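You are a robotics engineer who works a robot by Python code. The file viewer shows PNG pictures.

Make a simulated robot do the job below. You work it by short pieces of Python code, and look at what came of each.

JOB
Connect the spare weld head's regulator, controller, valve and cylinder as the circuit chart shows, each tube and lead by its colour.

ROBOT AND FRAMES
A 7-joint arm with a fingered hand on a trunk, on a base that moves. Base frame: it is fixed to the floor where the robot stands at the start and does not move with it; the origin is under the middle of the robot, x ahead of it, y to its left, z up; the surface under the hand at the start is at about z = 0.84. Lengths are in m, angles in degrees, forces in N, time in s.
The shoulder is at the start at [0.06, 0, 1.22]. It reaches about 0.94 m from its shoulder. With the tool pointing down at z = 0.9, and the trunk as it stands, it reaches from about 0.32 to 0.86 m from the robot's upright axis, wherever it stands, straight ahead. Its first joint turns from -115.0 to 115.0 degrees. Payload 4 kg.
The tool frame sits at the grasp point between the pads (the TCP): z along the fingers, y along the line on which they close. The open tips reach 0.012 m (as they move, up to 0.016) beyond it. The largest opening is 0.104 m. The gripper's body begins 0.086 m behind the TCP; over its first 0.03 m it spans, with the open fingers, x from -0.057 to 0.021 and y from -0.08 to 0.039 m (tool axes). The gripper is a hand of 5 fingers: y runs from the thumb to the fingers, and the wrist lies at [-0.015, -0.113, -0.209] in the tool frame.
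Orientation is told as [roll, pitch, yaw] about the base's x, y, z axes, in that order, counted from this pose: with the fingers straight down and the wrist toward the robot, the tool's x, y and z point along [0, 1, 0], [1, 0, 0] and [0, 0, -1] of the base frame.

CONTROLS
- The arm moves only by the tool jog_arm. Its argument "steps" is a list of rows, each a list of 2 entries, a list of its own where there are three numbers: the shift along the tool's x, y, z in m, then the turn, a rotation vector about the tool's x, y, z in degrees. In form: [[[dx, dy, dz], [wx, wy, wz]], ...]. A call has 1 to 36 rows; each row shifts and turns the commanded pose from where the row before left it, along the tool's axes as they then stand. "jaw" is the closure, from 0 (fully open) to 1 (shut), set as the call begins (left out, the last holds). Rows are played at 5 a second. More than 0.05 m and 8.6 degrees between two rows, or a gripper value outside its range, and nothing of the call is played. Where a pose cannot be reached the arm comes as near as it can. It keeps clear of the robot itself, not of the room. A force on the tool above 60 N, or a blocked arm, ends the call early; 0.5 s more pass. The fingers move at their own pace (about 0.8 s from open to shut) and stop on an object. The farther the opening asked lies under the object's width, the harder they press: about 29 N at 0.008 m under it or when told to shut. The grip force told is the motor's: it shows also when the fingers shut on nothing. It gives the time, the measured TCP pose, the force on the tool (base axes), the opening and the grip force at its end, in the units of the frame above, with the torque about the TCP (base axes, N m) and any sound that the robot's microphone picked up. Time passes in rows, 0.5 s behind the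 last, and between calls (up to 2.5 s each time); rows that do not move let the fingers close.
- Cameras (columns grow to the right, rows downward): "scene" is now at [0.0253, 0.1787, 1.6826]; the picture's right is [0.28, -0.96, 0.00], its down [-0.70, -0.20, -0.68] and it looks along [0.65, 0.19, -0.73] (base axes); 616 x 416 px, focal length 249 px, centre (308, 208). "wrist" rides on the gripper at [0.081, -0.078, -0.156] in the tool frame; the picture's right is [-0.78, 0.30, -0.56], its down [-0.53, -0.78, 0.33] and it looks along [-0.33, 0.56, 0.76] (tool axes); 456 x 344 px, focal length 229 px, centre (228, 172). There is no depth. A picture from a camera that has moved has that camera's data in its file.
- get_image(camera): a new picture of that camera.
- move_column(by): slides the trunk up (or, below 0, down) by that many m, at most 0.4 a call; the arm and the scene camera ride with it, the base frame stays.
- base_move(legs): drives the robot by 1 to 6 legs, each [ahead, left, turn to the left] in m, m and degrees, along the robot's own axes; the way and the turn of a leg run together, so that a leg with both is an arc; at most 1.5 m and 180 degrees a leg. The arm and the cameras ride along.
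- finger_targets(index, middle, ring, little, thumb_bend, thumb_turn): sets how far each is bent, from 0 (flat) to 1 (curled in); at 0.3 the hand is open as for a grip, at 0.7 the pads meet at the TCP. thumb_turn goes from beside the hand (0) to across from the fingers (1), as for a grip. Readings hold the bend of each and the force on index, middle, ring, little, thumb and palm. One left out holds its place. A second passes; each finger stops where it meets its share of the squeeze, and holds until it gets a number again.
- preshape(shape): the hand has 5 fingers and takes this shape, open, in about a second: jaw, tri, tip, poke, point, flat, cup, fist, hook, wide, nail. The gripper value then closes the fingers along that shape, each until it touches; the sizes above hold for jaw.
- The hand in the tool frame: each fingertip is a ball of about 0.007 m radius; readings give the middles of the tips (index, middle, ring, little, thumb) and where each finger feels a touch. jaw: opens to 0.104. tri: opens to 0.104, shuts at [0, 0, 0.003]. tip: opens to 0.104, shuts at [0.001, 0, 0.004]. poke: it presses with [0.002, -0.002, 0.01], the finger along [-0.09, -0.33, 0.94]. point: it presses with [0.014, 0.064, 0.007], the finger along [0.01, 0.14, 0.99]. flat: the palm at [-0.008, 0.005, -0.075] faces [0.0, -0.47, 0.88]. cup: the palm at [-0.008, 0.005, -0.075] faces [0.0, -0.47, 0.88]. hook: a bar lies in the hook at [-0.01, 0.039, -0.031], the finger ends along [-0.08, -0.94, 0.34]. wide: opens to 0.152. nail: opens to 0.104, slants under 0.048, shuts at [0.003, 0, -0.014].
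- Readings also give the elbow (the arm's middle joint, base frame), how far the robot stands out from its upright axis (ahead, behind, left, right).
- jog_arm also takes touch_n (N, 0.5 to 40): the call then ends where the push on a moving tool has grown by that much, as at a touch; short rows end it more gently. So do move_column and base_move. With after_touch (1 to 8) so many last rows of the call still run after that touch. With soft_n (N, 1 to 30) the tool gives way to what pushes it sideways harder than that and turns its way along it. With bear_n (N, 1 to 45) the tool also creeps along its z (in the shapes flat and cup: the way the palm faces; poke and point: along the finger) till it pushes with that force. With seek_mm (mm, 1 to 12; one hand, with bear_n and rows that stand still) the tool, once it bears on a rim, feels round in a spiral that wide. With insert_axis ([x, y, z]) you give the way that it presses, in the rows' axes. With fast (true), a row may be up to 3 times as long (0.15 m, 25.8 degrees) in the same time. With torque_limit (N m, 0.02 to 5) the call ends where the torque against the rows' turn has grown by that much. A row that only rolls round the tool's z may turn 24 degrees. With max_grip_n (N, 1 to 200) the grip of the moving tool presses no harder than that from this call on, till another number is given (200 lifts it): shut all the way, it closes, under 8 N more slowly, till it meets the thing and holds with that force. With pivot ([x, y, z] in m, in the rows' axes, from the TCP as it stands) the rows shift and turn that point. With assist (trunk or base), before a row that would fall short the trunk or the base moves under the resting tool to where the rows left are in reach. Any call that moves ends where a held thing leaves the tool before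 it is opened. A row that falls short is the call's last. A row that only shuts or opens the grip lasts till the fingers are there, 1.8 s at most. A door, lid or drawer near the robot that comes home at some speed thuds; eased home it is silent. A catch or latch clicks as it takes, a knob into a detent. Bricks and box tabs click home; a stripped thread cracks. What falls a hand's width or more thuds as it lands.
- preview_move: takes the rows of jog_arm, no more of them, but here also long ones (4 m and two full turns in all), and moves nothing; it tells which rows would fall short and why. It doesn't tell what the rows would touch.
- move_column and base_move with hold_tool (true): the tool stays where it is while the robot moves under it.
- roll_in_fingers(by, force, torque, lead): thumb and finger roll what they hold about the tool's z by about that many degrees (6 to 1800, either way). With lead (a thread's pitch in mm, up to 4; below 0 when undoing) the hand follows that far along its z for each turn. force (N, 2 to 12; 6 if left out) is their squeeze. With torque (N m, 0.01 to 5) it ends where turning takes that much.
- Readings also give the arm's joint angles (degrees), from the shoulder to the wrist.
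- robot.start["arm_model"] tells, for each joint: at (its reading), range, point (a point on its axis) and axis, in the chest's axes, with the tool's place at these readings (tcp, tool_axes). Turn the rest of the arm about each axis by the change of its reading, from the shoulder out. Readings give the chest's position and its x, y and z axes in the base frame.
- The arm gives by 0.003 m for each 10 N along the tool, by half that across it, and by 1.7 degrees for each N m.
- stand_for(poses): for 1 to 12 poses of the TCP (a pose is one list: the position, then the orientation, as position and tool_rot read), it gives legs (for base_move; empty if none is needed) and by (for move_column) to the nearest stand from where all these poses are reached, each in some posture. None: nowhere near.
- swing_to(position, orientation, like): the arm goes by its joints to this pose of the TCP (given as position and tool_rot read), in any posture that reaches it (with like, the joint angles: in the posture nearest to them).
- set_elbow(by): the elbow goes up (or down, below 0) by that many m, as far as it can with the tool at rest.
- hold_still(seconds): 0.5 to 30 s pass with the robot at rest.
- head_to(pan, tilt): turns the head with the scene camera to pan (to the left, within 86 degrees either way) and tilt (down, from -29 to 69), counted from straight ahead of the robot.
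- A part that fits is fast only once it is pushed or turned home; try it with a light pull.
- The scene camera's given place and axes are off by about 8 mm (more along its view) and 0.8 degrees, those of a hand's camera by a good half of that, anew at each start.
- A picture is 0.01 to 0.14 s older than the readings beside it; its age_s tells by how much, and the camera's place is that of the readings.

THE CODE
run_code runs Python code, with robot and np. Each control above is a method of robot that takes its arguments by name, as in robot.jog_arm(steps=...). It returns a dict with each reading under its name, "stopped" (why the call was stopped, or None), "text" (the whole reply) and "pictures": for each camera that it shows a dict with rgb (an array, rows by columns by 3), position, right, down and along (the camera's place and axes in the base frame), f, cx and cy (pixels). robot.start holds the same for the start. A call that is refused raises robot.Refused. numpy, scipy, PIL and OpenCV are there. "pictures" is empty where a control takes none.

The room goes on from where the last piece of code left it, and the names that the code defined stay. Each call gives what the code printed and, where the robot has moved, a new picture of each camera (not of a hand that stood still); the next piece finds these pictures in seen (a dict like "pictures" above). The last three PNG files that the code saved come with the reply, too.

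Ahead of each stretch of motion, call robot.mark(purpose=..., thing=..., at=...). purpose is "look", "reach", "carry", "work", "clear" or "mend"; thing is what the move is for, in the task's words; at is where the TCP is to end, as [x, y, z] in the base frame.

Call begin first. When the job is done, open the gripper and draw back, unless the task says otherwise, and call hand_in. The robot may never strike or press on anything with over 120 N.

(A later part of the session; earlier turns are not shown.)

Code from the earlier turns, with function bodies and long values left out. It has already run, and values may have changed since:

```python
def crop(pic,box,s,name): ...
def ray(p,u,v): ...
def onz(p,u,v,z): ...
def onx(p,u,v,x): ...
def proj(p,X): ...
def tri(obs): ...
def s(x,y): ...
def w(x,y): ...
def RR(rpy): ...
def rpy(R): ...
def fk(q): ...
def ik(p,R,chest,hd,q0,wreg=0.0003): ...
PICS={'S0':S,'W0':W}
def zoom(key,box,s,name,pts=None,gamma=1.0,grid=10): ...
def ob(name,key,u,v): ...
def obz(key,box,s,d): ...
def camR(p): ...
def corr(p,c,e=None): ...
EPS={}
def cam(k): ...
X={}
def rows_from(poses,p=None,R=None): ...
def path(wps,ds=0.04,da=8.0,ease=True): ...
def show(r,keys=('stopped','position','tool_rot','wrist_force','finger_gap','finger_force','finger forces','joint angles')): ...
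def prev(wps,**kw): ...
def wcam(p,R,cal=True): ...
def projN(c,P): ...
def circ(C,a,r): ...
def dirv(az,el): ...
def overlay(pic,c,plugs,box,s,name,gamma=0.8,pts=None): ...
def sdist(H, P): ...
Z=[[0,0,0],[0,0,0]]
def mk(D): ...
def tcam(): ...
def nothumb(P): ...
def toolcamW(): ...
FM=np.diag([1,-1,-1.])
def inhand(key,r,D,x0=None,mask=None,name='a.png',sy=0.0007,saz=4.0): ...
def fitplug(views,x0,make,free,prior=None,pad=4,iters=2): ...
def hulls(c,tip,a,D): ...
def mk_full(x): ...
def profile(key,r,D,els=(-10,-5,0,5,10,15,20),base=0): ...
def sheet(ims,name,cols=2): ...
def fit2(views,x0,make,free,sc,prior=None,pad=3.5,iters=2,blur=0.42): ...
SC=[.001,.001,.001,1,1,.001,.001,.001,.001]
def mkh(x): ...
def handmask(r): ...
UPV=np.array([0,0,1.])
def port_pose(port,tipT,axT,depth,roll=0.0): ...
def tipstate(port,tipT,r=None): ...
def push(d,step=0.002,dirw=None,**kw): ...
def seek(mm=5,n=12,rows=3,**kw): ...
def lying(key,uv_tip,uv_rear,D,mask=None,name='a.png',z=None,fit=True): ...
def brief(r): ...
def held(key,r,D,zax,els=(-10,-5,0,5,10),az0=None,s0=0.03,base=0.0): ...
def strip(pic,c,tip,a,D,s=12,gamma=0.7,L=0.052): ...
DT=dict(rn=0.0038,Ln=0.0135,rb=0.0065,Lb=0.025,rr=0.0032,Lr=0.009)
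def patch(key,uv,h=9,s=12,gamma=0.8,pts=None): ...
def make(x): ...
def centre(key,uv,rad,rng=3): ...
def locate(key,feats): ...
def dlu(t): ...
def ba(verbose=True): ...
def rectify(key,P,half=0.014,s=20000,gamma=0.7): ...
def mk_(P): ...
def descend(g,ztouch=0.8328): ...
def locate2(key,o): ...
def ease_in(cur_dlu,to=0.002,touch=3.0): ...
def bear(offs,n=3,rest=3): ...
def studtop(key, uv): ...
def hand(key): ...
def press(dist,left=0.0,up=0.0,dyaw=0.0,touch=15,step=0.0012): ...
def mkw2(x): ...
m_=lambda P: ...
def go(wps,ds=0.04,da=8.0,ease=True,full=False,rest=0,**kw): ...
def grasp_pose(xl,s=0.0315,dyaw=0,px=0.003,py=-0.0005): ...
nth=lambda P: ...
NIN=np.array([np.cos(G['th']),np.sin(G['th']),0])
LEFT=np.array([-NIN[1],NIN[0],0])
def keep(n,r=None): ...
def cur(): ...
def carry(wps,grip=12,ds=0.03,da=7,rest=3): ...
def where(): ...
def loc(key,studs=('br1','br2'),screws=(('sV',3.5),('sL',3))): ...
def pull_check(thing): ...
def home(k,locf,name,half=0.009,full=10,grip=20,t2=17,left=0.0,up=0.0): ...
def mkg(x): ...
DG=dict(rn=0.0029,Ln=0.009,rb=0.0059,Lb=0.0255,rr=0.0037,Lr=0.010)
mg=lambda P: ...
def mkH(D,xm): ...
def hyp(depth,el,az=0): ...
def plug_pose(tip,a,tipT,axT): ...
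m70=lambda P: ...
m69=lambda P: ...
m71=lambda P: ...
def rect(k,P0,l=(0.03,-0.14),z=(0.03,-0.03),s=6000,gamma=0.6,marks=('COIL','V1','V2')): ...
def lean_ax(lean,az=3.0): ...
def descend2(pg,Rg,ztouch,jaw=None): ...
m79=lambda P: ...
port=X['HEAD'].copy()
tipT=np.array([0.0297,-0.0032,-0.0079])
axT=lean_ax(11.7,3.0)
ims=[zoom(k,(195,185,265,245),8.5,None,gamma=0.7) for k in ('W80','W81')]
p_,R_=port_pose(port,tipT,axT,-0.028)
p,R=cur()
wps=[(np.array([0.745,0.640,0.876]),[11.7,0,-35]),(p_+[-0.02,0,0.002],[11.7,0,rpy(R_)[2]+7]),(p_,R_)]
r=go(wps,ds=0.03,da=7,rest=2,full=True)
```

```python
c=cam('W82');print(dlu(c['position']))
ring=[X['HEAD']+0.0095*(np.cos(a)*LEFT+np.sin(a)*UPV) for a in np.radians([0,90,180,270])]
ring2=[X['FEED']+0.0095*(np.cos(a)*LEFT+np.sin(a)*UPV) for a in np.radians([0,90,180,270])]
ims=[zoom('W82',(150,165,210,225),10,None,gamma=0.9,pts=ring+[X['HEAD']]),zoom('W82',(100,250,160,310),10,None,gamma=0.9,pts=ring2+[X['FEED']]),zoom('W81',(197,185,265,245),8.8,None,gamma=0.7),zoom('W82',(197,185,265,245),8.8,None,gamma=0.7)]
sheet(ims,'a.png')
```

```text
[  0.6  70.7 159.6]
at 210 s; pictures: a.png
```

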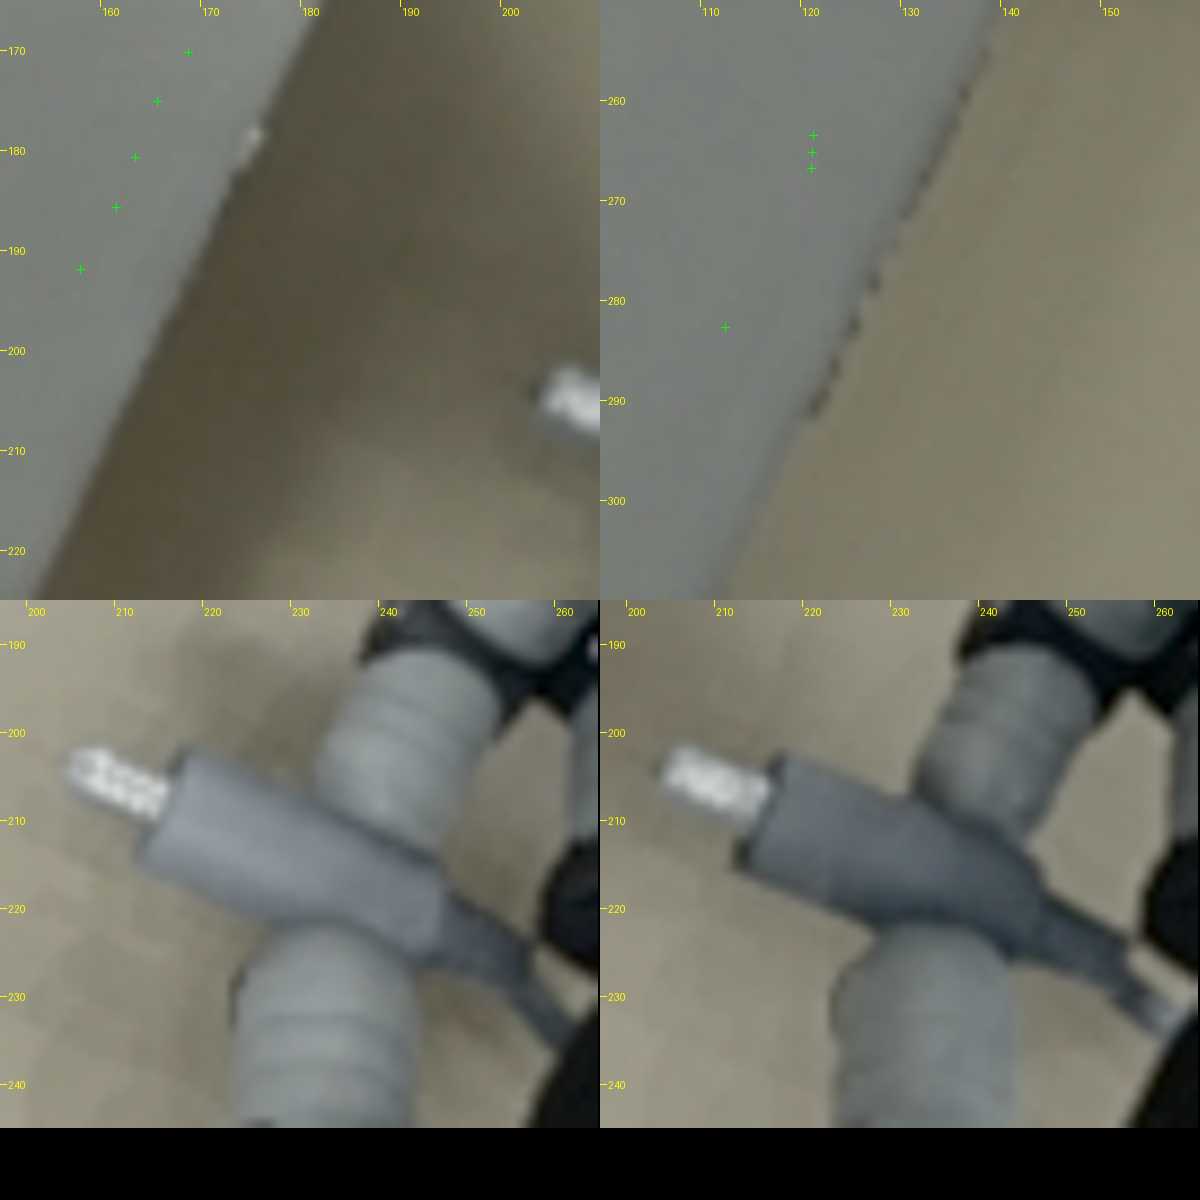

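```python
print(r['text']);print({k:v for k,v in PICS['W82'].items() if k!='rgb'}, 'W82' in EPS, hand('W82')[0],rpy(hand('W82')[1]))
pl=[(X['COIL']+NIN*0.009,NIN,DG),(X['V1']+NIN*0.0125,NIN,DT),(X['V4']+NIN*0.0125,NIN,DT),(X['DOWN']+NIN*0.0125,NIN,DT)]
overlay(PICS['W82'],c,pl,(90,0,300,200),5.5,'a.png',pts=[X['ctlBR'],X['valBL'],X['HEAD']]);
```

```text
time: 209.9
position: [0.8113, 0.6202, 0.8697]
tool_rot: [11.7, 0.2, -88.8]
wrist_force: [0.1, -0.1, -0.2]
mean force: [0.44, -0.11, 0.25]
wrist_torque: [0.0, -0.01, 0.01]
finger_gap: 0.0065
finger_force: 4.8
shape: nail
bend: [0.75, 1.0, 1.0, 1.0, 0.5, 1.0]
finger forces: [4.7, 0.0, 0.0, 0.0, 4.8, 0.0]
fingertips: [[0.0039, 0.0092, -0.0144], [-0.0094, -0.0029, -0.058], [-0.0253, -0.0041, -0.0649], [-0.0371, -0.0063, -0.0705], [0.003, -0.0139, -0.0151]]
touch: [[0.0036, 0.004, -0.0144], -, -, -, [0.0024, -0.007, -0.0155]]
joint angles: [-1.6, 63.8, 35.8, 73.2, -71.8, 80.1, 154.4]
elbow: [0.561, 0.514, 1.2709]
joints allow a turn about the tool's z of: [70.0, -360.0]
trunk travel left (down, up): [-0.699, 0.291]
robot x, y, heading: [0.1866, 0.481, 4.4]
stands out: [0.645, 0.276, 0.277, 0.276]
chest position: [0.1905, 0.4775, 1.1189]
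chest axes: [[0.9971, 0.0761, -0.0021], [-0.0761, 0.9971, -0.001], [0.002, 0.0012, 1.0]]
head pan, tilt: [-11.9, 50.0]
{'position': array([0.8572, 0.6983, 1.0402]), 'right': array([-0.867 , -0.3144,  0.3865]), 'down': array([-0.4712,  0.7694, -0.4312]), 'along': array([-0.1618, -0.556 , -0.8153]), 'f': 229.3, 'cx': 228.0, 'cy': 172.0, 'age_s': 0.035} False [0.8111 0.62   0.8705] [ 11.7404   0.1532 -88.8572]
at 210 s; pictures: a.png
```

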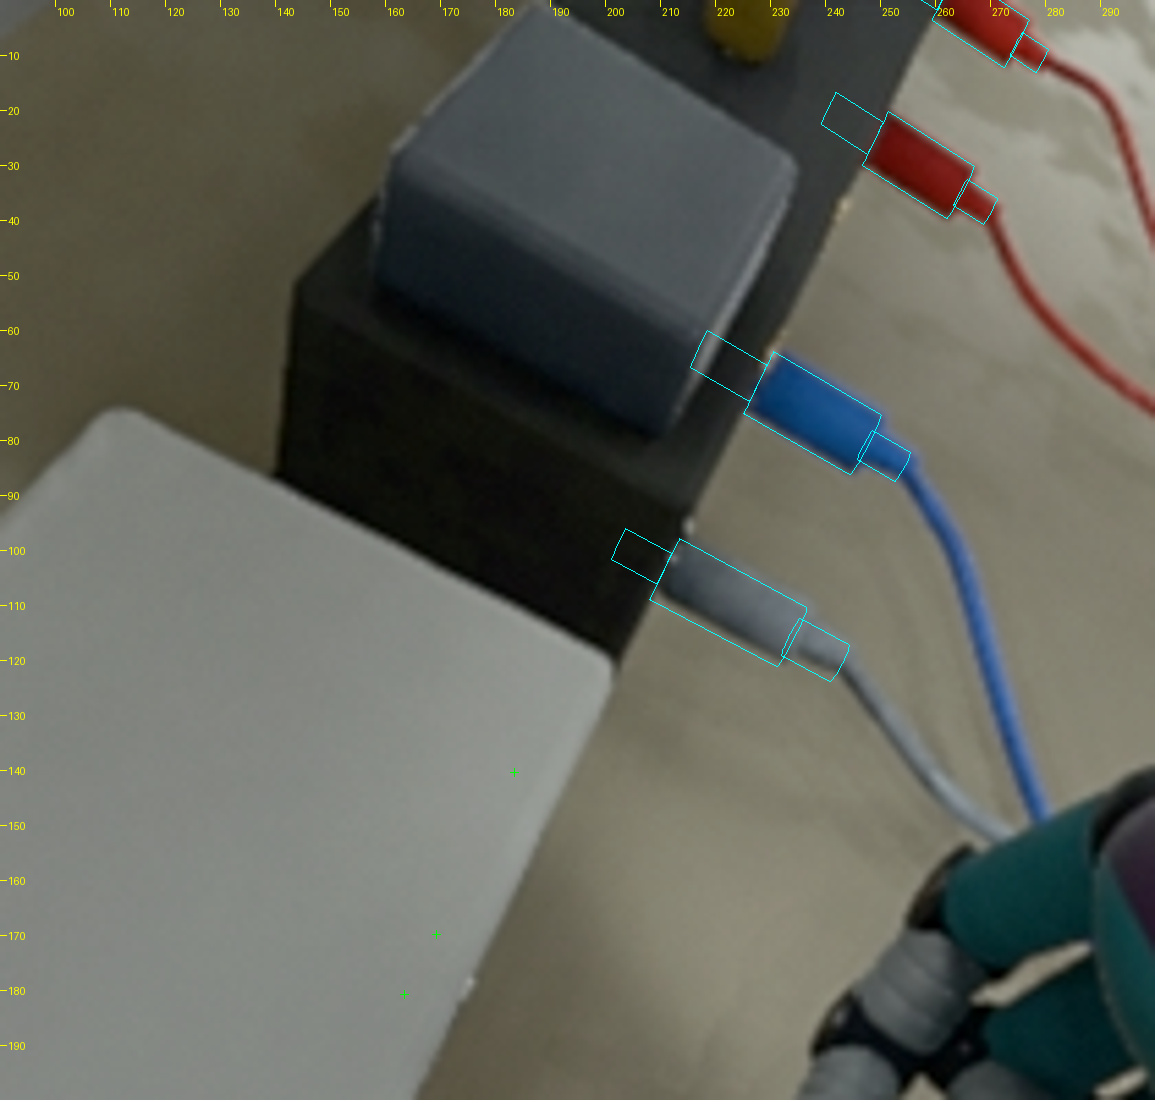

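```python
ims=[zoom('W82',(150,165,210,225),10,None,gamma=0.9,pts=[proj(c,q) for q in ring+[X['HEAD']]]),zoom('W82',(100,250,160,310),10,None,gamma=0.9,pts=[proj(c,q) for q in ring2+[X['FEED']]])]
# reference: the same plugs in the located picture W70 / W66
def plugfit(key,n,D,dep,mask=None,chroma=True):
    c=cam(key);x0=np.r_[X[n][:2],0.885,3.84,0];x0[:3]+=NIN*dep
    A,B=projN(c,np.array([X[n],X[n]-NIN*0.04]));e=(B-A)/np.linalg.norm(B-A)
    m=lambda P:((P-A)@e>mask)
    mk_=lambda x:(x0[:3]+NIN*x[0]+LEFT*x[1],NIN,D)
    x,c_=fit2([(PICS[key],c,m)],np.zeros(5),mk_,[0,1],SC);return (x[:2]*1000).round(2),round(c_)
for k in ('W70','W71','W82'):
    print(k,[(n,plugfit(k,n,DT,0.0125,3)) for n in ('V1','V4')])
print(plugfit('W82','COIL',DG,0.009,3))
cT=toolcamW()
mg2=lambda P:(np.hypot(P[:,0]-241,P[:,1]-204)>10)&(np.hypot(P[:,0]-233.5,P[:,1]-231)>11)&(P[:,0]<256)
for el in (-6,-9,-12,-15,-18):
    x,c_=fit2([(PICS['W82'],cT,mg2)],[0.027,0.002,0.0138,3+(el+12)*0.45,el],mkH(DG,0.0034),[0,1,3],SC);t,a,_=mkH(DG,0.0034)(x);print(el,x.round(4),round(c_),FM@t)
    if el==-12:h=(t,a,DG)
ims.append(overlay(PICS['W82'],cT,[h],(197,185,265,245),8.8,None,gamma=0.7));sheet(ims,'a.png')
```

```text
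W70 [('V1', (array([0.22, 0.98]), 291)), ('V4', (array([0.28, 2.48]), 215))]
W71 [('V1', (array([-0.06,  0.47]), 229)), ('V4', (array([0.28, 1.86]), 226))]
W82 [('V1', (array([-0.7 , -0.82]), 270)), ('V4', (array([-0.53,  0.35]), 278))]
(array([-1.12, -1.9 ]), 160)
-6 [ 0.028   0.0015  0.0138  5.6692 -6.    ] 531 [ 0.0312 -0.0042 -0.0109]
-9 [ 0.028   0.0015  0.0138  4.348  -9.    ] 527 [ 0.031  -0.0036 -0.0094]
-12 [  0.028    0.0015   0.0138   3.0148 -12.    ] 521 [ 0.0307 -0.0029 -0.008 ]
-15 [  0.0282   0.0015   0.0138   1.6862 -15.    ] 495 [ 0.0307 -0.0023 -0.0065]
-18 [  0.0281   0.0015   0.0138   0.2795 -18.    ] 476 [ 0.0302 -0.0016 -0.0051]
at 210 s; pictures: a.png
```

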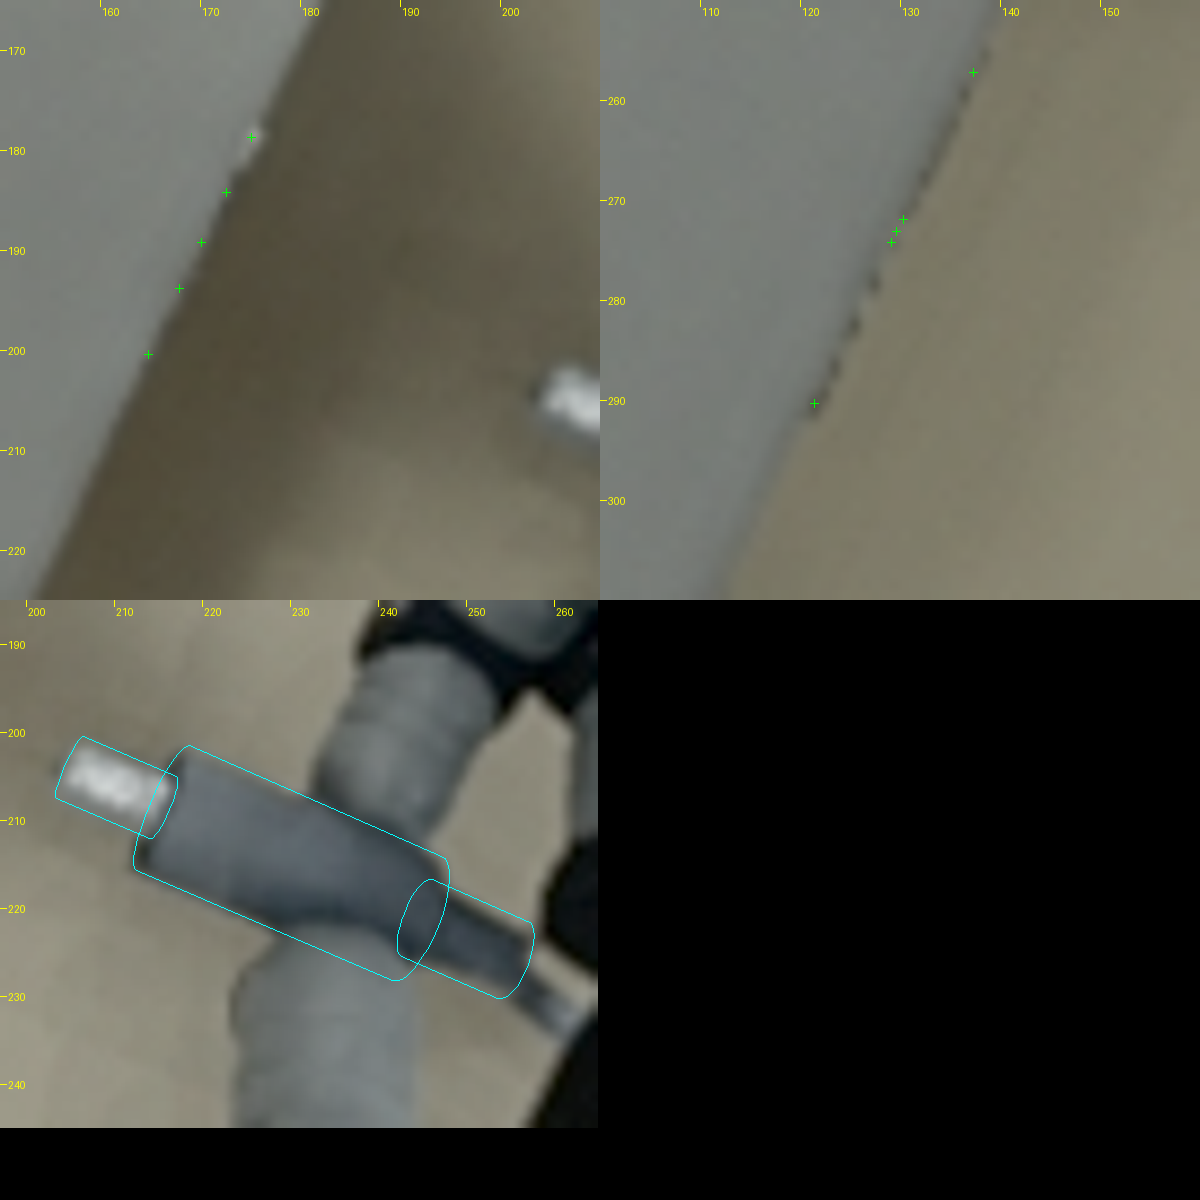

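```python
for k in ('W79','W80','W81','W82'):
    x,c_=fit2([(PICS[k],cT,mg2)],[0.027,0.002,0.0138,3,-12],mkH(DG,0.0034),[0,1,3],SC);print(k,x.round(4),round(c_))
REF={'V1':(DT,0.0125,(0.1,0.7)),'V4':(DT,0.0125,(0.3,2.2)),'COIL':(DG,0.009,(0,-0.2))}
def locP(key,mask=3,names=('V1','V4','COIL'),extra=()):
    EPS.pop(key,None);c0=cam(key);o=[]
    for n in names:
        D,dep,ref=REF[n];P=np.r_[X[n][:2],0.885]-NIN*0.02;u=proj(c0,P)
        if not(12<u[0]<444 and 12<u[1]<332):continue
        off,cst=plugfit(key,n,D,dep,mask);X['p'+n]=P+(NIN*ref[0]+LEFT*ref[1])/1000
        o.append(('p'+n,proj(c0,P+(NIN*off[0]+LEFT*off[1])/1000),0.6));print(n,off,cst,end=' ')
    return locate2(key,o+list(extra))
locP('W82',extra=[('FEED',np.array([130.0,273.2])-[0.5,0.3],0.7)])
tipT=np.array([0.0307,-0.0029,-0.008]);axT=lean_ax(12,3.0);d=where()
p_,R_=port_pose(port,tipT,axT,-0.006);print(p_,rpy(R_))
r=go([(p_,R_)],ds=0.012,da=4,rest=1,full=True)
keep(83);locP('W83',mask=9);d=where()
overlay(PICS['W83'],cT,[(FM@tipT,FM@axT,DG)],(185,180,265,245),12,'a.png',gamma=0.7);
```

```text
W79 [  0.0271   0.0028   0.0138  -1.5452 -12.    ] 932
W80 [  0.0269   0.0031   0.0138  -4.1232 -12.    ] 634
W81 [  0.027    0.0029   0.0138  -3.5999 -12.    ] 606
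W82 [  0.028    0.0015   0.0138   3.0148 -12.    ] 521
V1 [-0.7  -0.82] 270 V4 [-0.53  0.35] 278 COIL [-1.12 -1.9 ] 160 W82 shift [ 0.  -0.  -0.6] [ 0.06 -0.01  0.11] TCP [0.8114 0.62   0.8697] [ 11.8   0.2 -88.7] [array([-0.1,  0. ]), array([ 0.1, -0.1]), array([-0.7,  0.2]), array([0.5, 0. ])]
tip [-28.1  -0.6  -1.2] (reading [-28.1  -0.4  -1.2] ) force [ 0.4 -0.1  0.2]
[0.8334 0.6222 0.8708] [ 12.016    0.     -89.0901]
time: 211.0
position: [0.8336, 0.6211, 0.8715]
tool_rot: [12.1, 0.0, -89.5]
wrist_force: [0.4, -0.4, -1.3]
wrist_torque: [0.02, -0.03, 0.01]
finger_gap: 0.0065
finger_force: 5.3
finger forces: [4.8, 0.1, 0.0, 0.0, 4.8, 0.0]
fingertips: [[0.0039, 0.0092, -0.0144], [-0.0094, -0.0029, -0.058], [-0.0253, -0.0041, -0.0649], [-0.0371, -0.0063, -0.0705], [0.003, -0.0139, -0.0151]]
touch: [[0.0041, 0.0045, -0.0142], -, -, -, [0.0037, -0.0069, -0.0147]]
V1 [-0.42 -2.61] 176 V4 [-0.2  -2.65] 273 COIL [-0.86 -3.23] 107 W83 shift [ 0.1  0.6 -0.8] [ 0.15 -0.03 -0.02] TCP [0.8348 0.6226 0.8706] [ 12.2   0.  -89.4] [array([0. , 0.1]), array([0.1, 0.1]), array([-0.4,  0.3])]
tip [-4.6  0.1 -0.1] (reading [-5.9 -1.3  0.8] ) force [ 0.4 -0.4 -1.3]
at 211 s; pictures: scene, wrist, a.png
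```

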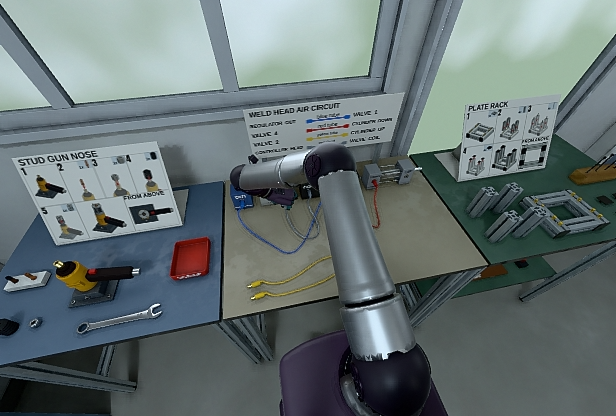

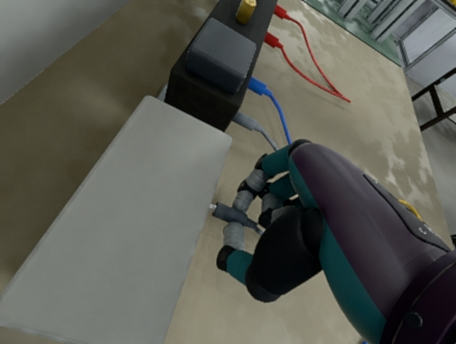

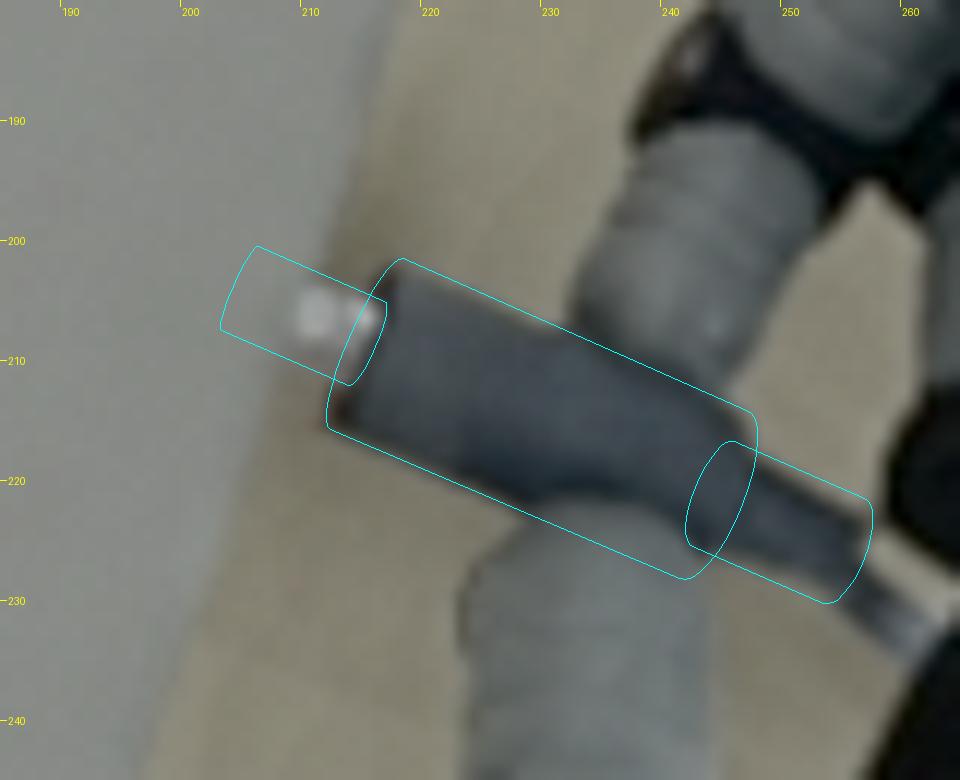

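```python
r=ease_in(d,to=0.002,touch=2.5)
keep(84);locP('W84',mask=11);d=where()
ims=[overlay(PICS[k],cT,[(FM@tipT,FM@axT,DG)],(200,190,265,240),9,None,gamma=0.7) for k in ('W83','W84')];sheet(ims,'a.png')
```

```text
time: 213.6
position: [0.84, 0.6223, 0.8726]
tool_rot: [12.2, 0.0, -89.4]
wrist_force: [-1.5, 0.2, -0.4]
mean force: [-1.99, -0.15, 0.04]
wrist_torque: [0.02, -0.04, 0.03]
finger_gap: 0.0057
finger_force: 7.6
finger forces: [6.5, 0.0, 0.0, 0.0, 6.4, 0.1]
fingertips: [[0.003, 0.0087, -0.0129], [-0.0083, -0.003, -0.0578], [-0.0253, -0.0041, -0.0649], [-0.0372, -0.0053, -0.0702], [0.003, -0.0139, -0.0151]]
touch: [[0.0044, 0.0044, -0.0145], -, -, -, [0.003, -0.007, -0.0149]]
V1 [ 0.29 -1.1 ] 279 V4 [0.56 0.1 ] 353 COIL [-0.02 -2.16] 120 W84 shift [-0.2  0.5 -0.4] [ 0.07  0.01 -0.04] TCP [0.8409 0.6235 0.8714] [ 12.2   0.1 -89.4] [array([0. , 0.1]), array([ 0.1, -0.1]), array([-0.2,  0.3])]
tip [1.4 0.6 0.8] (reading [ 0.5 -0.5  1.9] ) force [-2. -0.  0.]
at 214 s; pictures: scene, wrist, a.png
```

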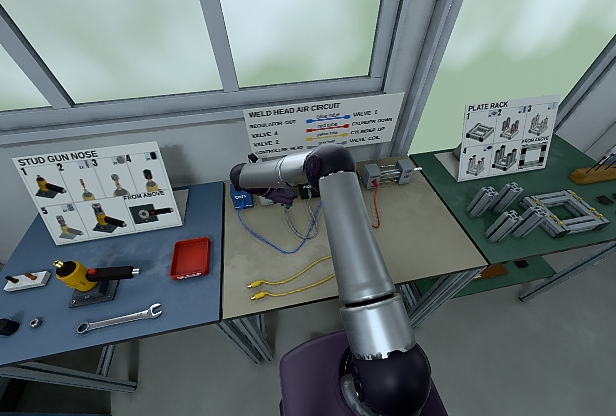

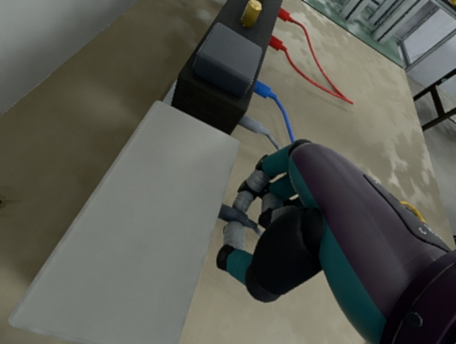

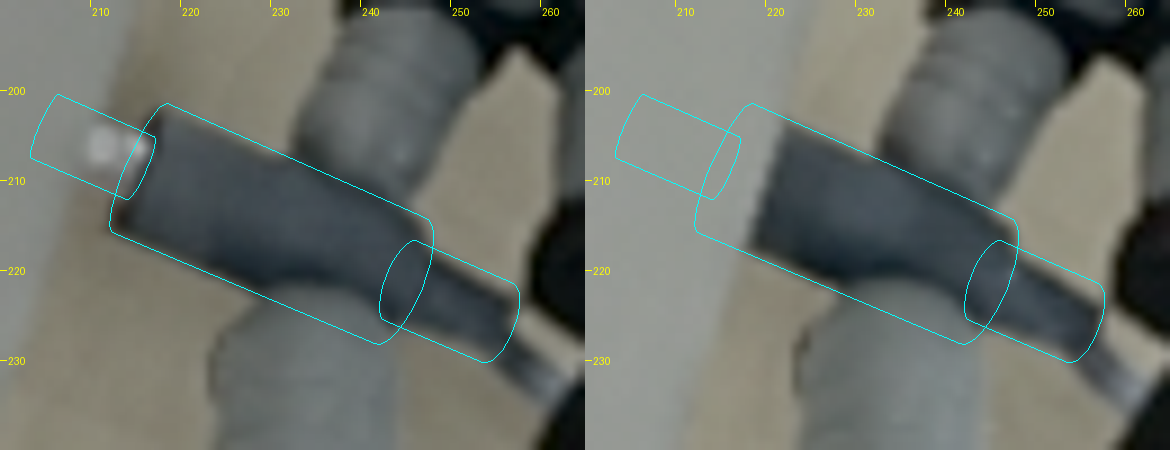

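```python
robot.mark(purpose="work",thing="press the grey lead's plug into CONTROLLER HEAD",at=[float(a) for a in port_pose(port,tipT,axT,0.009)[0]])
p,R=cur();e=-LEFT*0.0005-UPV*0.001
r=brief(robot.jog_arm(steps=rows_from([(p+e*min(1,i/2)+NIN*0.0025*i/4,R) for i in range(1,5)])+[Z]*3,touch_n=3,max_grip_n=20))
keep(85);locP('W85',mask=12);d=where()
ims=[overlay(PICS[k],cT,[(FM@tipT,FM@axT,DG)],(200,190,265,240),9,None,gamma=0.7) for k in ('W84','W85')];sheet(ims,'a.png')
```

```text
time: 215.2
position: [0.8413, 0.6223, 0.8706]
tool_rot: [12.2, 0.0, -89.4]
wrist_force: [-4.7, -1.0, 0.0]
mean force: [-3.78, -0.7, -0.1]
wrist_torque: [0.0, -0.09, -0.01]
finger_gap: 0.0056
finger_force: 20.2
finger forces: [16.8, 0.1, 0.0, 0.0, 16.7, 0.0]
fingertips: [[0.004, 0.008, -0.0139], [-0.0083, -0.003, -0.0578], [-0.0253, -0.0041, -0.0649], [-0.0372, -0.0053, -0.0702], [0.0035, -0.0123, -0.0158]]
touch: [[0.0041, 0.0054, -0.0138], -, -, -, [0.0028, -0.0073, -0.0163]]
V1 [-2.3  -3.25] 264 V4 [-2.17 -3.34] 283 COIL [-2.73 -3.75] 101 W85 shift [ 0.9  0.7 -1. ] [ 0.18 -0.11  0.09] TCP [0.8424 0.6228 0.8708] [ 12.4   0.1 -89.3] [array([-0.2,  0.1]), array([ 0., -0.]), array([-0.7,  0.2])]
tip [ 2.9 -0.1  0.2] (reading [ 1.8 -0.6 -0.1] ) force [-3.8 -0.4 -0.1]
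at 215 s; pictures: scene, wrist, a.png
```

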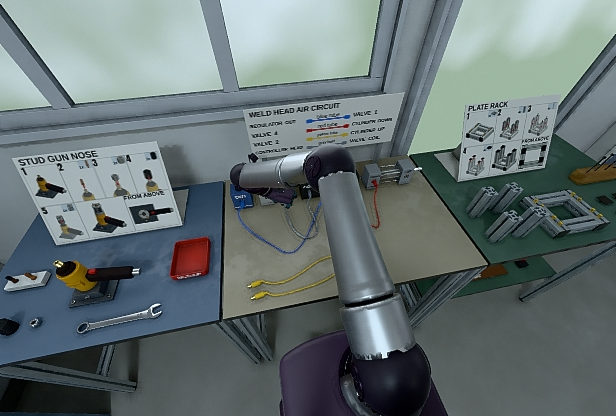

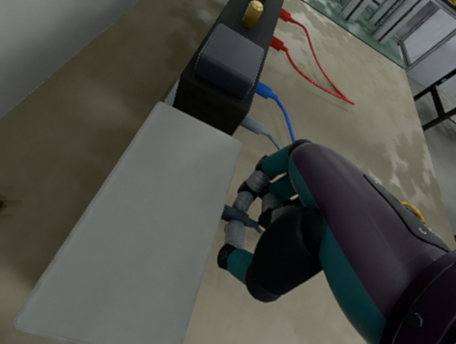

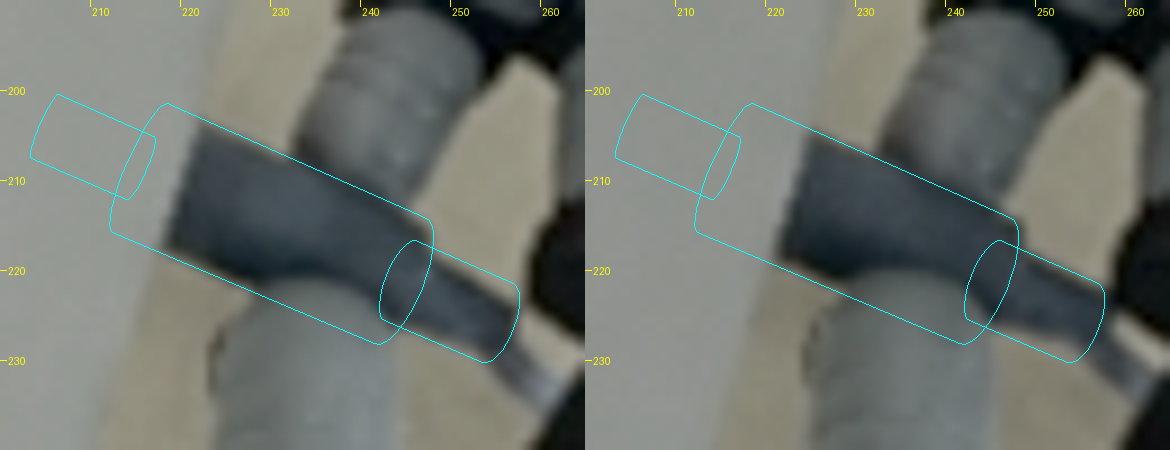

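```python
p,R=cur()
r=brief(robot.jog_arm(steps=rows_from([(p+NIN*0.001*i,R) for i in range(1,12)])+[Z]*2,touch_n=12))
keep(86);locP('W86',mask=13);d=where()
ims=[overlay(PICS[k],cam(k),[(port+NIN*0.009,NIN,DG)],(200,190,265,240),9,None,gamma=0.7) for k in ('W85','W86')];sheet(ims,'a.png')
```

```text
time: 218.3
position: [0.8495, 0.6223, 0.8706]
tool_rot: [12.1, 0.0, -89.5]
wrist_force: [-13.8, -2.1, -1.7]
mean force: [-13.97, -1.93, -0.69]
wrist_torque: [-0.01, -0.23, -0.03]
finger_gap: 0.0054
finger_force: 19.9
finger forces: [17.1, 0.0, 0.0, 0.0, 16.0, 0.0]
fingertips: [[0.0047, 0.0086, -0.0145], [-0.0083, -0.003, -0.0578], [-0.0253, -0.0041, -0.0649], [-0.0372, -0.0053, -0.0702], [0.0016, -0.0126, -0.0167]]
touch: [[0.0037, 0.0053, -0.0147], -, -, -, [0.0014, -0.0071, -0.0156]]
heard: snap
V1 [ 0.93 -0.24] 253 V4 [0.32 1.03] 444 COIL [ 0.   -1.54] 155 W86 shift [-0.2  0.3 -0.2] [ 0.04  0.02 -0.03] TCP [0.8515 0.6233 0.8694] [ 12.1  -0.  -89.5] [array([0.4, 0.2]), array([-0.1, -0.2]), array([-0.3,  0.2])]
tip [12.1 -0.3 -1.3] (reading [10.  -1.2 -0.1] ) force [-14.1  -1.   -0.7]
at 218 s; pictures: scene, wrist, a.png
```

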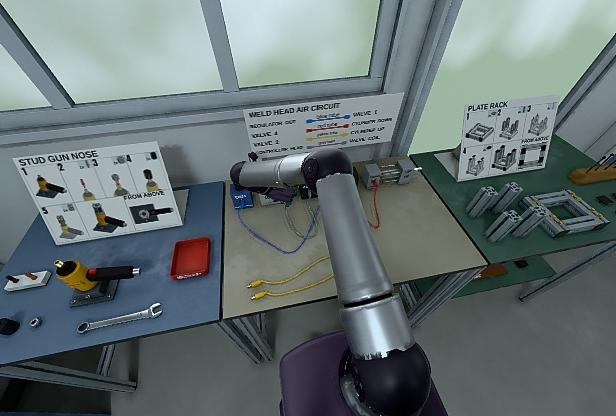

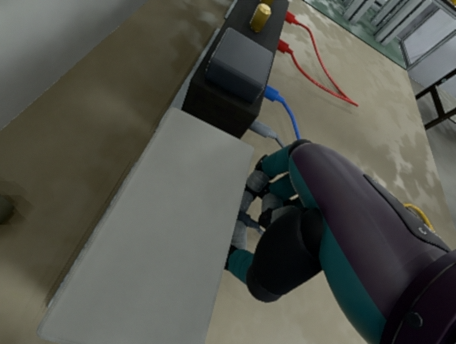

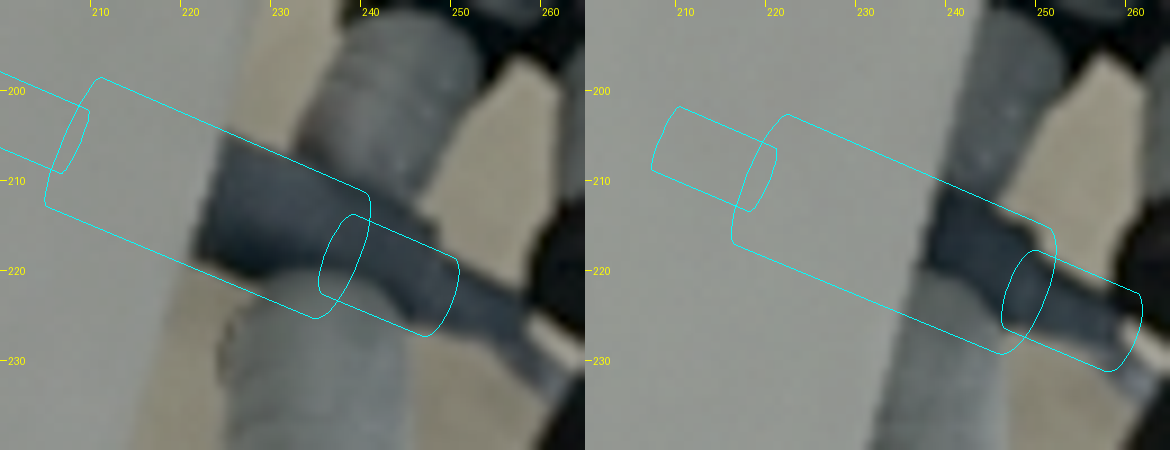

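```python
p,R=cur()
robot.mark(purpose="work",thing="light pull on the grey lead's plug in CONTROLLER HEAD",at=[float(a) for a in p-NIN*0.004])
r=push(-0.011,step=0.0025,rest=2)
keep(87);locP('W87',mask=13);d=where()
ims=[overlay(PICS[k],cam(k),[(port+NIN*0.009,NIN,DG)],(200,190,265,240),9,None,gamma=0.7) for k in ('W86','W87')];sheet(ims,'a.png')
zoom('S87',(230,235,350,315),9,'b.png',gamma=0.8);
```

```text
time: 219.6
position: [0.8462, 0.6216, 0.8725]
tool_rot: [12.3, 0.2, -89.4]
wrist_force: [7.8, 1.8, -1.5]
mean force: [6.06, 0.98, -1.9]
wrist_torque: [-0.02, 0.1, 0.01]
finger_gap: 0.005
finger_force: 20.0
finger forces: [16.2, 0.1, 0.1, 0.0, 17.0, 0.0]
fingertips: [[0.0045, 0.0078, -0.0143], [-0.0083, -0.003, -0.0578], [-0.0253, -0.0041, -0.0649], [-0.0372, -0.0053, -0.0702], [0.0043, -0.0112, -0.0159]]
touch: [[0.0038, 0.0037, -0.0143], -, -, -, [0.004, -0.0086, -0.0156]]
V1 [-0.48 -2.77] 205 V4 [-0.19 -2.81] 323 COIL [-1.06 -3.48] 127 W87 shift [ 0.1  0.7 -0.8] [ 0.16 -0.03 -0.03] TCP [0.8474 0.623  0.8711] [ 12.3   0.1 -89.3] [array([0. , 0.1]), array([0.1, 0.1]), array([-0.5,  0.3])]
tip [ 7.9 -0.3  0.4] (reading [ 6.6 -1.7  1.9] ) force [ 6.1  0.6 -1.9]
at 220 s; pictures: scene, wrist, a.png, b.png
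```

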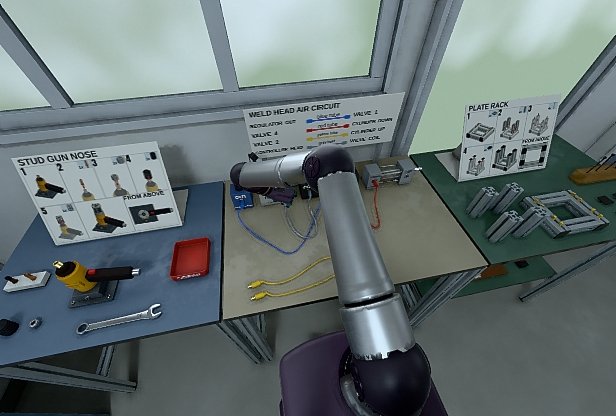

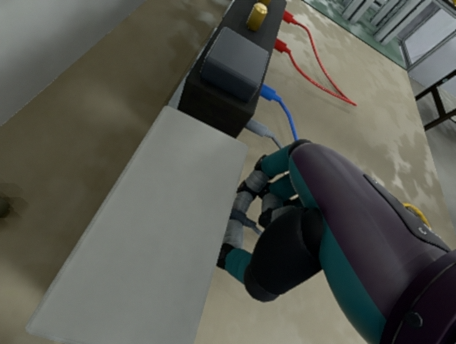

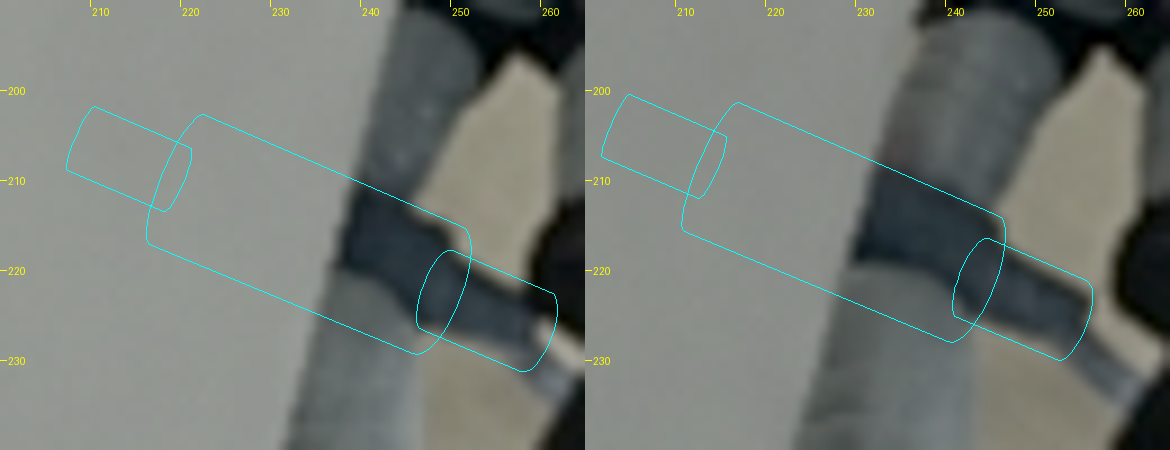

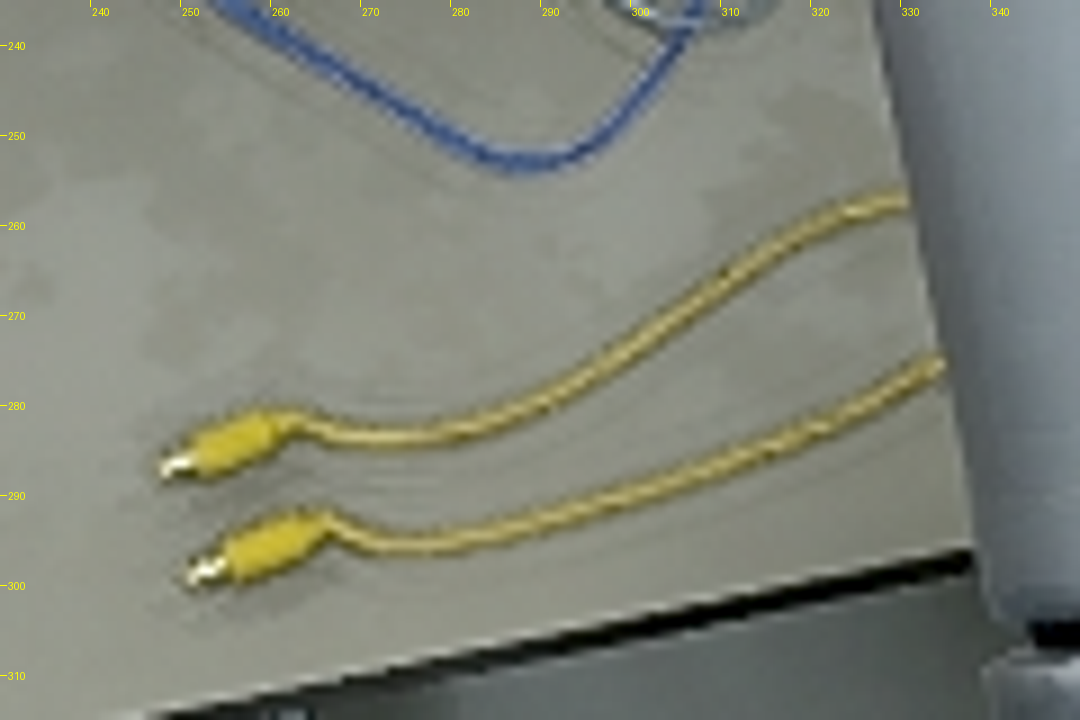

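```python
cS=cam('S87')
t=onz(cS,247.7,287.7,0.8465);b=onz(cS,262.5,281.2,0.8465);az=np.degrees(np.arctan2(*(t-b)[[1,0]]));print(t,b,az,np.linalg.norm(t-b),X['y1tip'])
t=(t+X['y1tip'])/2;az=108.5
axP=lean_ax(0,3.0);tipP=np.array([0.001,-0.001,0.0055])+0.032*axP
pg,Rg=plug_pose(t,dirv(az,0),tipP,axP);print(pg,rpy(Rg))
p,R=cur()
wps=[(p+[-0.006,0,0.024],R),(p+[-0.07,0.02,0.05],[9,0,-68]),(np.array([0.63,0.70,0.92]),[3,0,-15]),(pg+[0,0,0.034],Rg)]
prev(wps)
robot.mark(purpose="clear",thing="grey lead's plug in CONTROLLER HEAD",at=[float(a) for a in wps[0][0]])
r=robot.jog_arm(steps=[Z],jaw=0.76)
robot.mark(purpose="reach",thing="yellow tube's first plug",at=[float(a) for a in pg])
r=go(wps)
r=brief(robot.preshape(shape='tip'))
keep(88)
```

```text
[0.5333 0.7584 0.8465] [0.5481 0.7137 0.8465] 108.2797994348579 0.047059247270852034 [0.5341 0.7603 0.8467]
[0.5451 0.7283 0.8521] [ 0.   0.  15.5]
15 every row is in reach
fingertips at the last pose, as now bent (base frame): [[0.547, 0.733, 0.901], [0.54, 0.719, 0.945], [0.544, 0.702, 0.952], [0.546, 0.691, 0.957], [0.528, 0.728, 0.903]]
15 rows stopped: None | position: [0.5389, 0.7283, 0.8868] | tool_rot: [0.0, 0.3, 15.4] | wrist_force: [0.2, 0.1, 0.9] | finger_gap: 0.0254 | finger_force: 0.1 | finger forces: [0.0, 0.0, 0.0, 0.1, 0.0, 0.0] | joint angles: [2.1, 39.9, 50.0, 133.7, -116.5, 46.5, 129.5]
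time: 226.7
position: [0.5388, 0.7291, 0.8866]
tool_rot: [0.1, 0.5, 15.5]
wrist_force: [-0.1, -0.3, -0.7]
wrist_torque: [0.02, 0.05, 0.02]
finger_gap: 0.0913
finger_force: 0.0
finger forces: [0.1, 0.1, 0.1, 0.0, 0.0, 0.0]
fingertips: [[0.0, 0.057, 0.0026], [-0.008, -0.0036, -0.0476], [-0.0247, -0.0072, -0.0557], [-0.0364, -0.0079, -0.0617], [0.0016, -0.0585, 0.0023]]
at 227 s; pictures: scene, wrist
```

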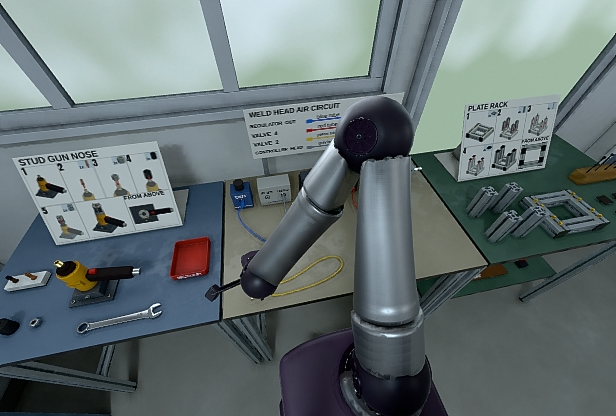

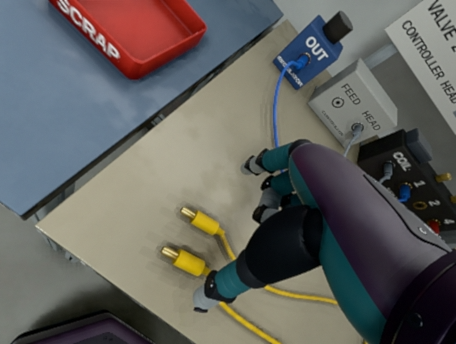

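```python
xl=lying('W88',(182,209.5),(224,233),DT,name='a.png')
x2=lying('W88',(163,249),(213,274),DT,mask=lambda P:P[:,0]<208,name='b.png')
print(cur()[0])
```

```text
clicked [  0.5356   0.7601   0.847  106.339    0.    ] len 0.0503
fit [  0.5356   0.7599   0.847  104.7775   0.    ] 140
clicked [  0.4984   0.7498   0.847  105.2655   0.    ] len 0.0532
fit [  0.4981   0.7494   0.847  105.016    0.    ] 188
[0.5402 0.729  0.887 ]
at 227 s; pictures: a.png, b.png
```

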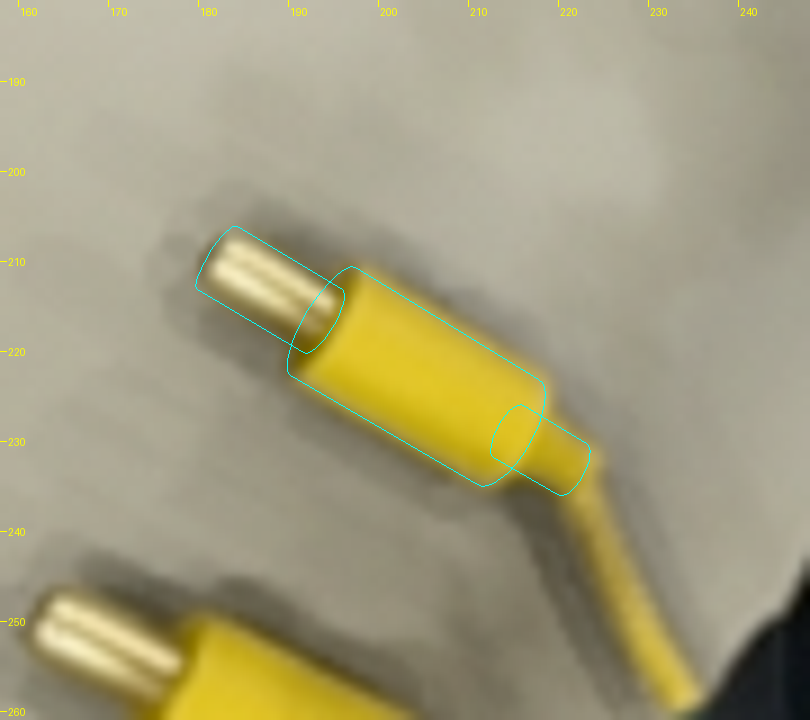

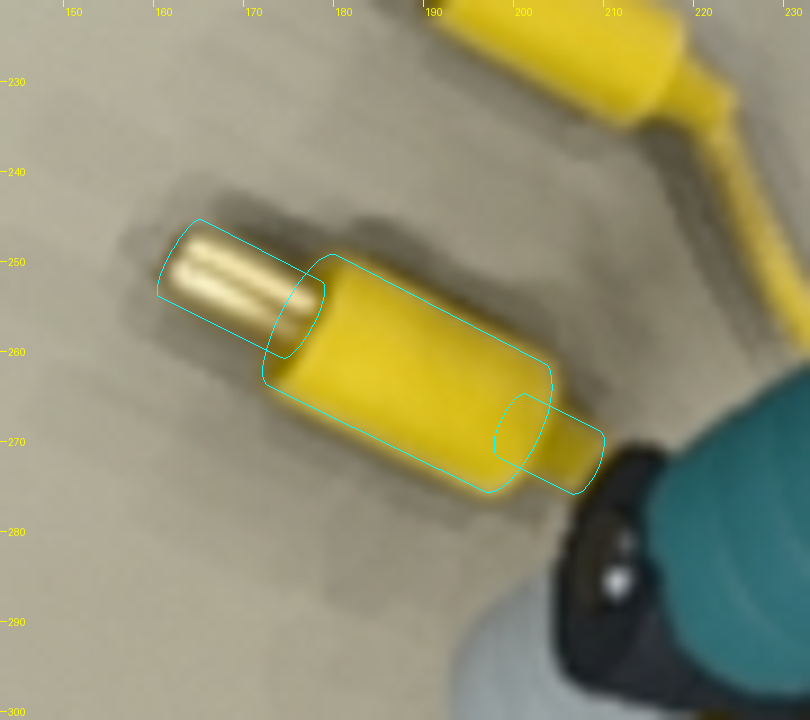

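```python
axP=lean_ax(0,2.0);tipP=np.array([0.001,-0.0005,0.0055])+0.0315*axP
pg,Rg=plug_pose(xl[:3],dirv(xl[3],0),tipP,axP);print(pg,rpy(Rg))
r=descend2(pg,Rg,0.8525,jaw=0.78)
keep(89);c=cam('W89');print(cur()[0])
overlay(PICS['W89'],c,[mk(DT)(xl),mk(DT)(x2)],(165,180,275,290),9,'a.png');
```

```text
[0.5443 0.7285 0.8525] [ 0.      0.     12.7775]
time: 229.7
position: [0.5451, 0.7277, 0.8531]
tool_rot: [0.3, -0.1, 13.2]
wrist_force: [0.6, -0.2, 0.9]
wrist_torque: [0.02, -0.02, 0.01]
finger_gap: 0.0222
finger_force: 0.1
finger forces: [0.3, 0.0, 0.1, 0.0, 0.0, 0.0]
fingertips: [[0.0, 0.0184, 0.0046], [-0.0087, -0.0032, -0.0472], [-0.0247, -0.0072, -0.0557], [-0.0368, -0.0083, -0.0622], [0.0004, -0.0191, 0.0024]]
touch: [[0.0028, 0.0198, 0.0129], -, -, -, -]
stopped in row 12: the force on the tool changed by as much as was asked; the commanded pose now lies on the row's line, as far along as the tool got
[0.5461 0.728  0.8527]
at 230 s; pictures: scene, wrist, a.png
```

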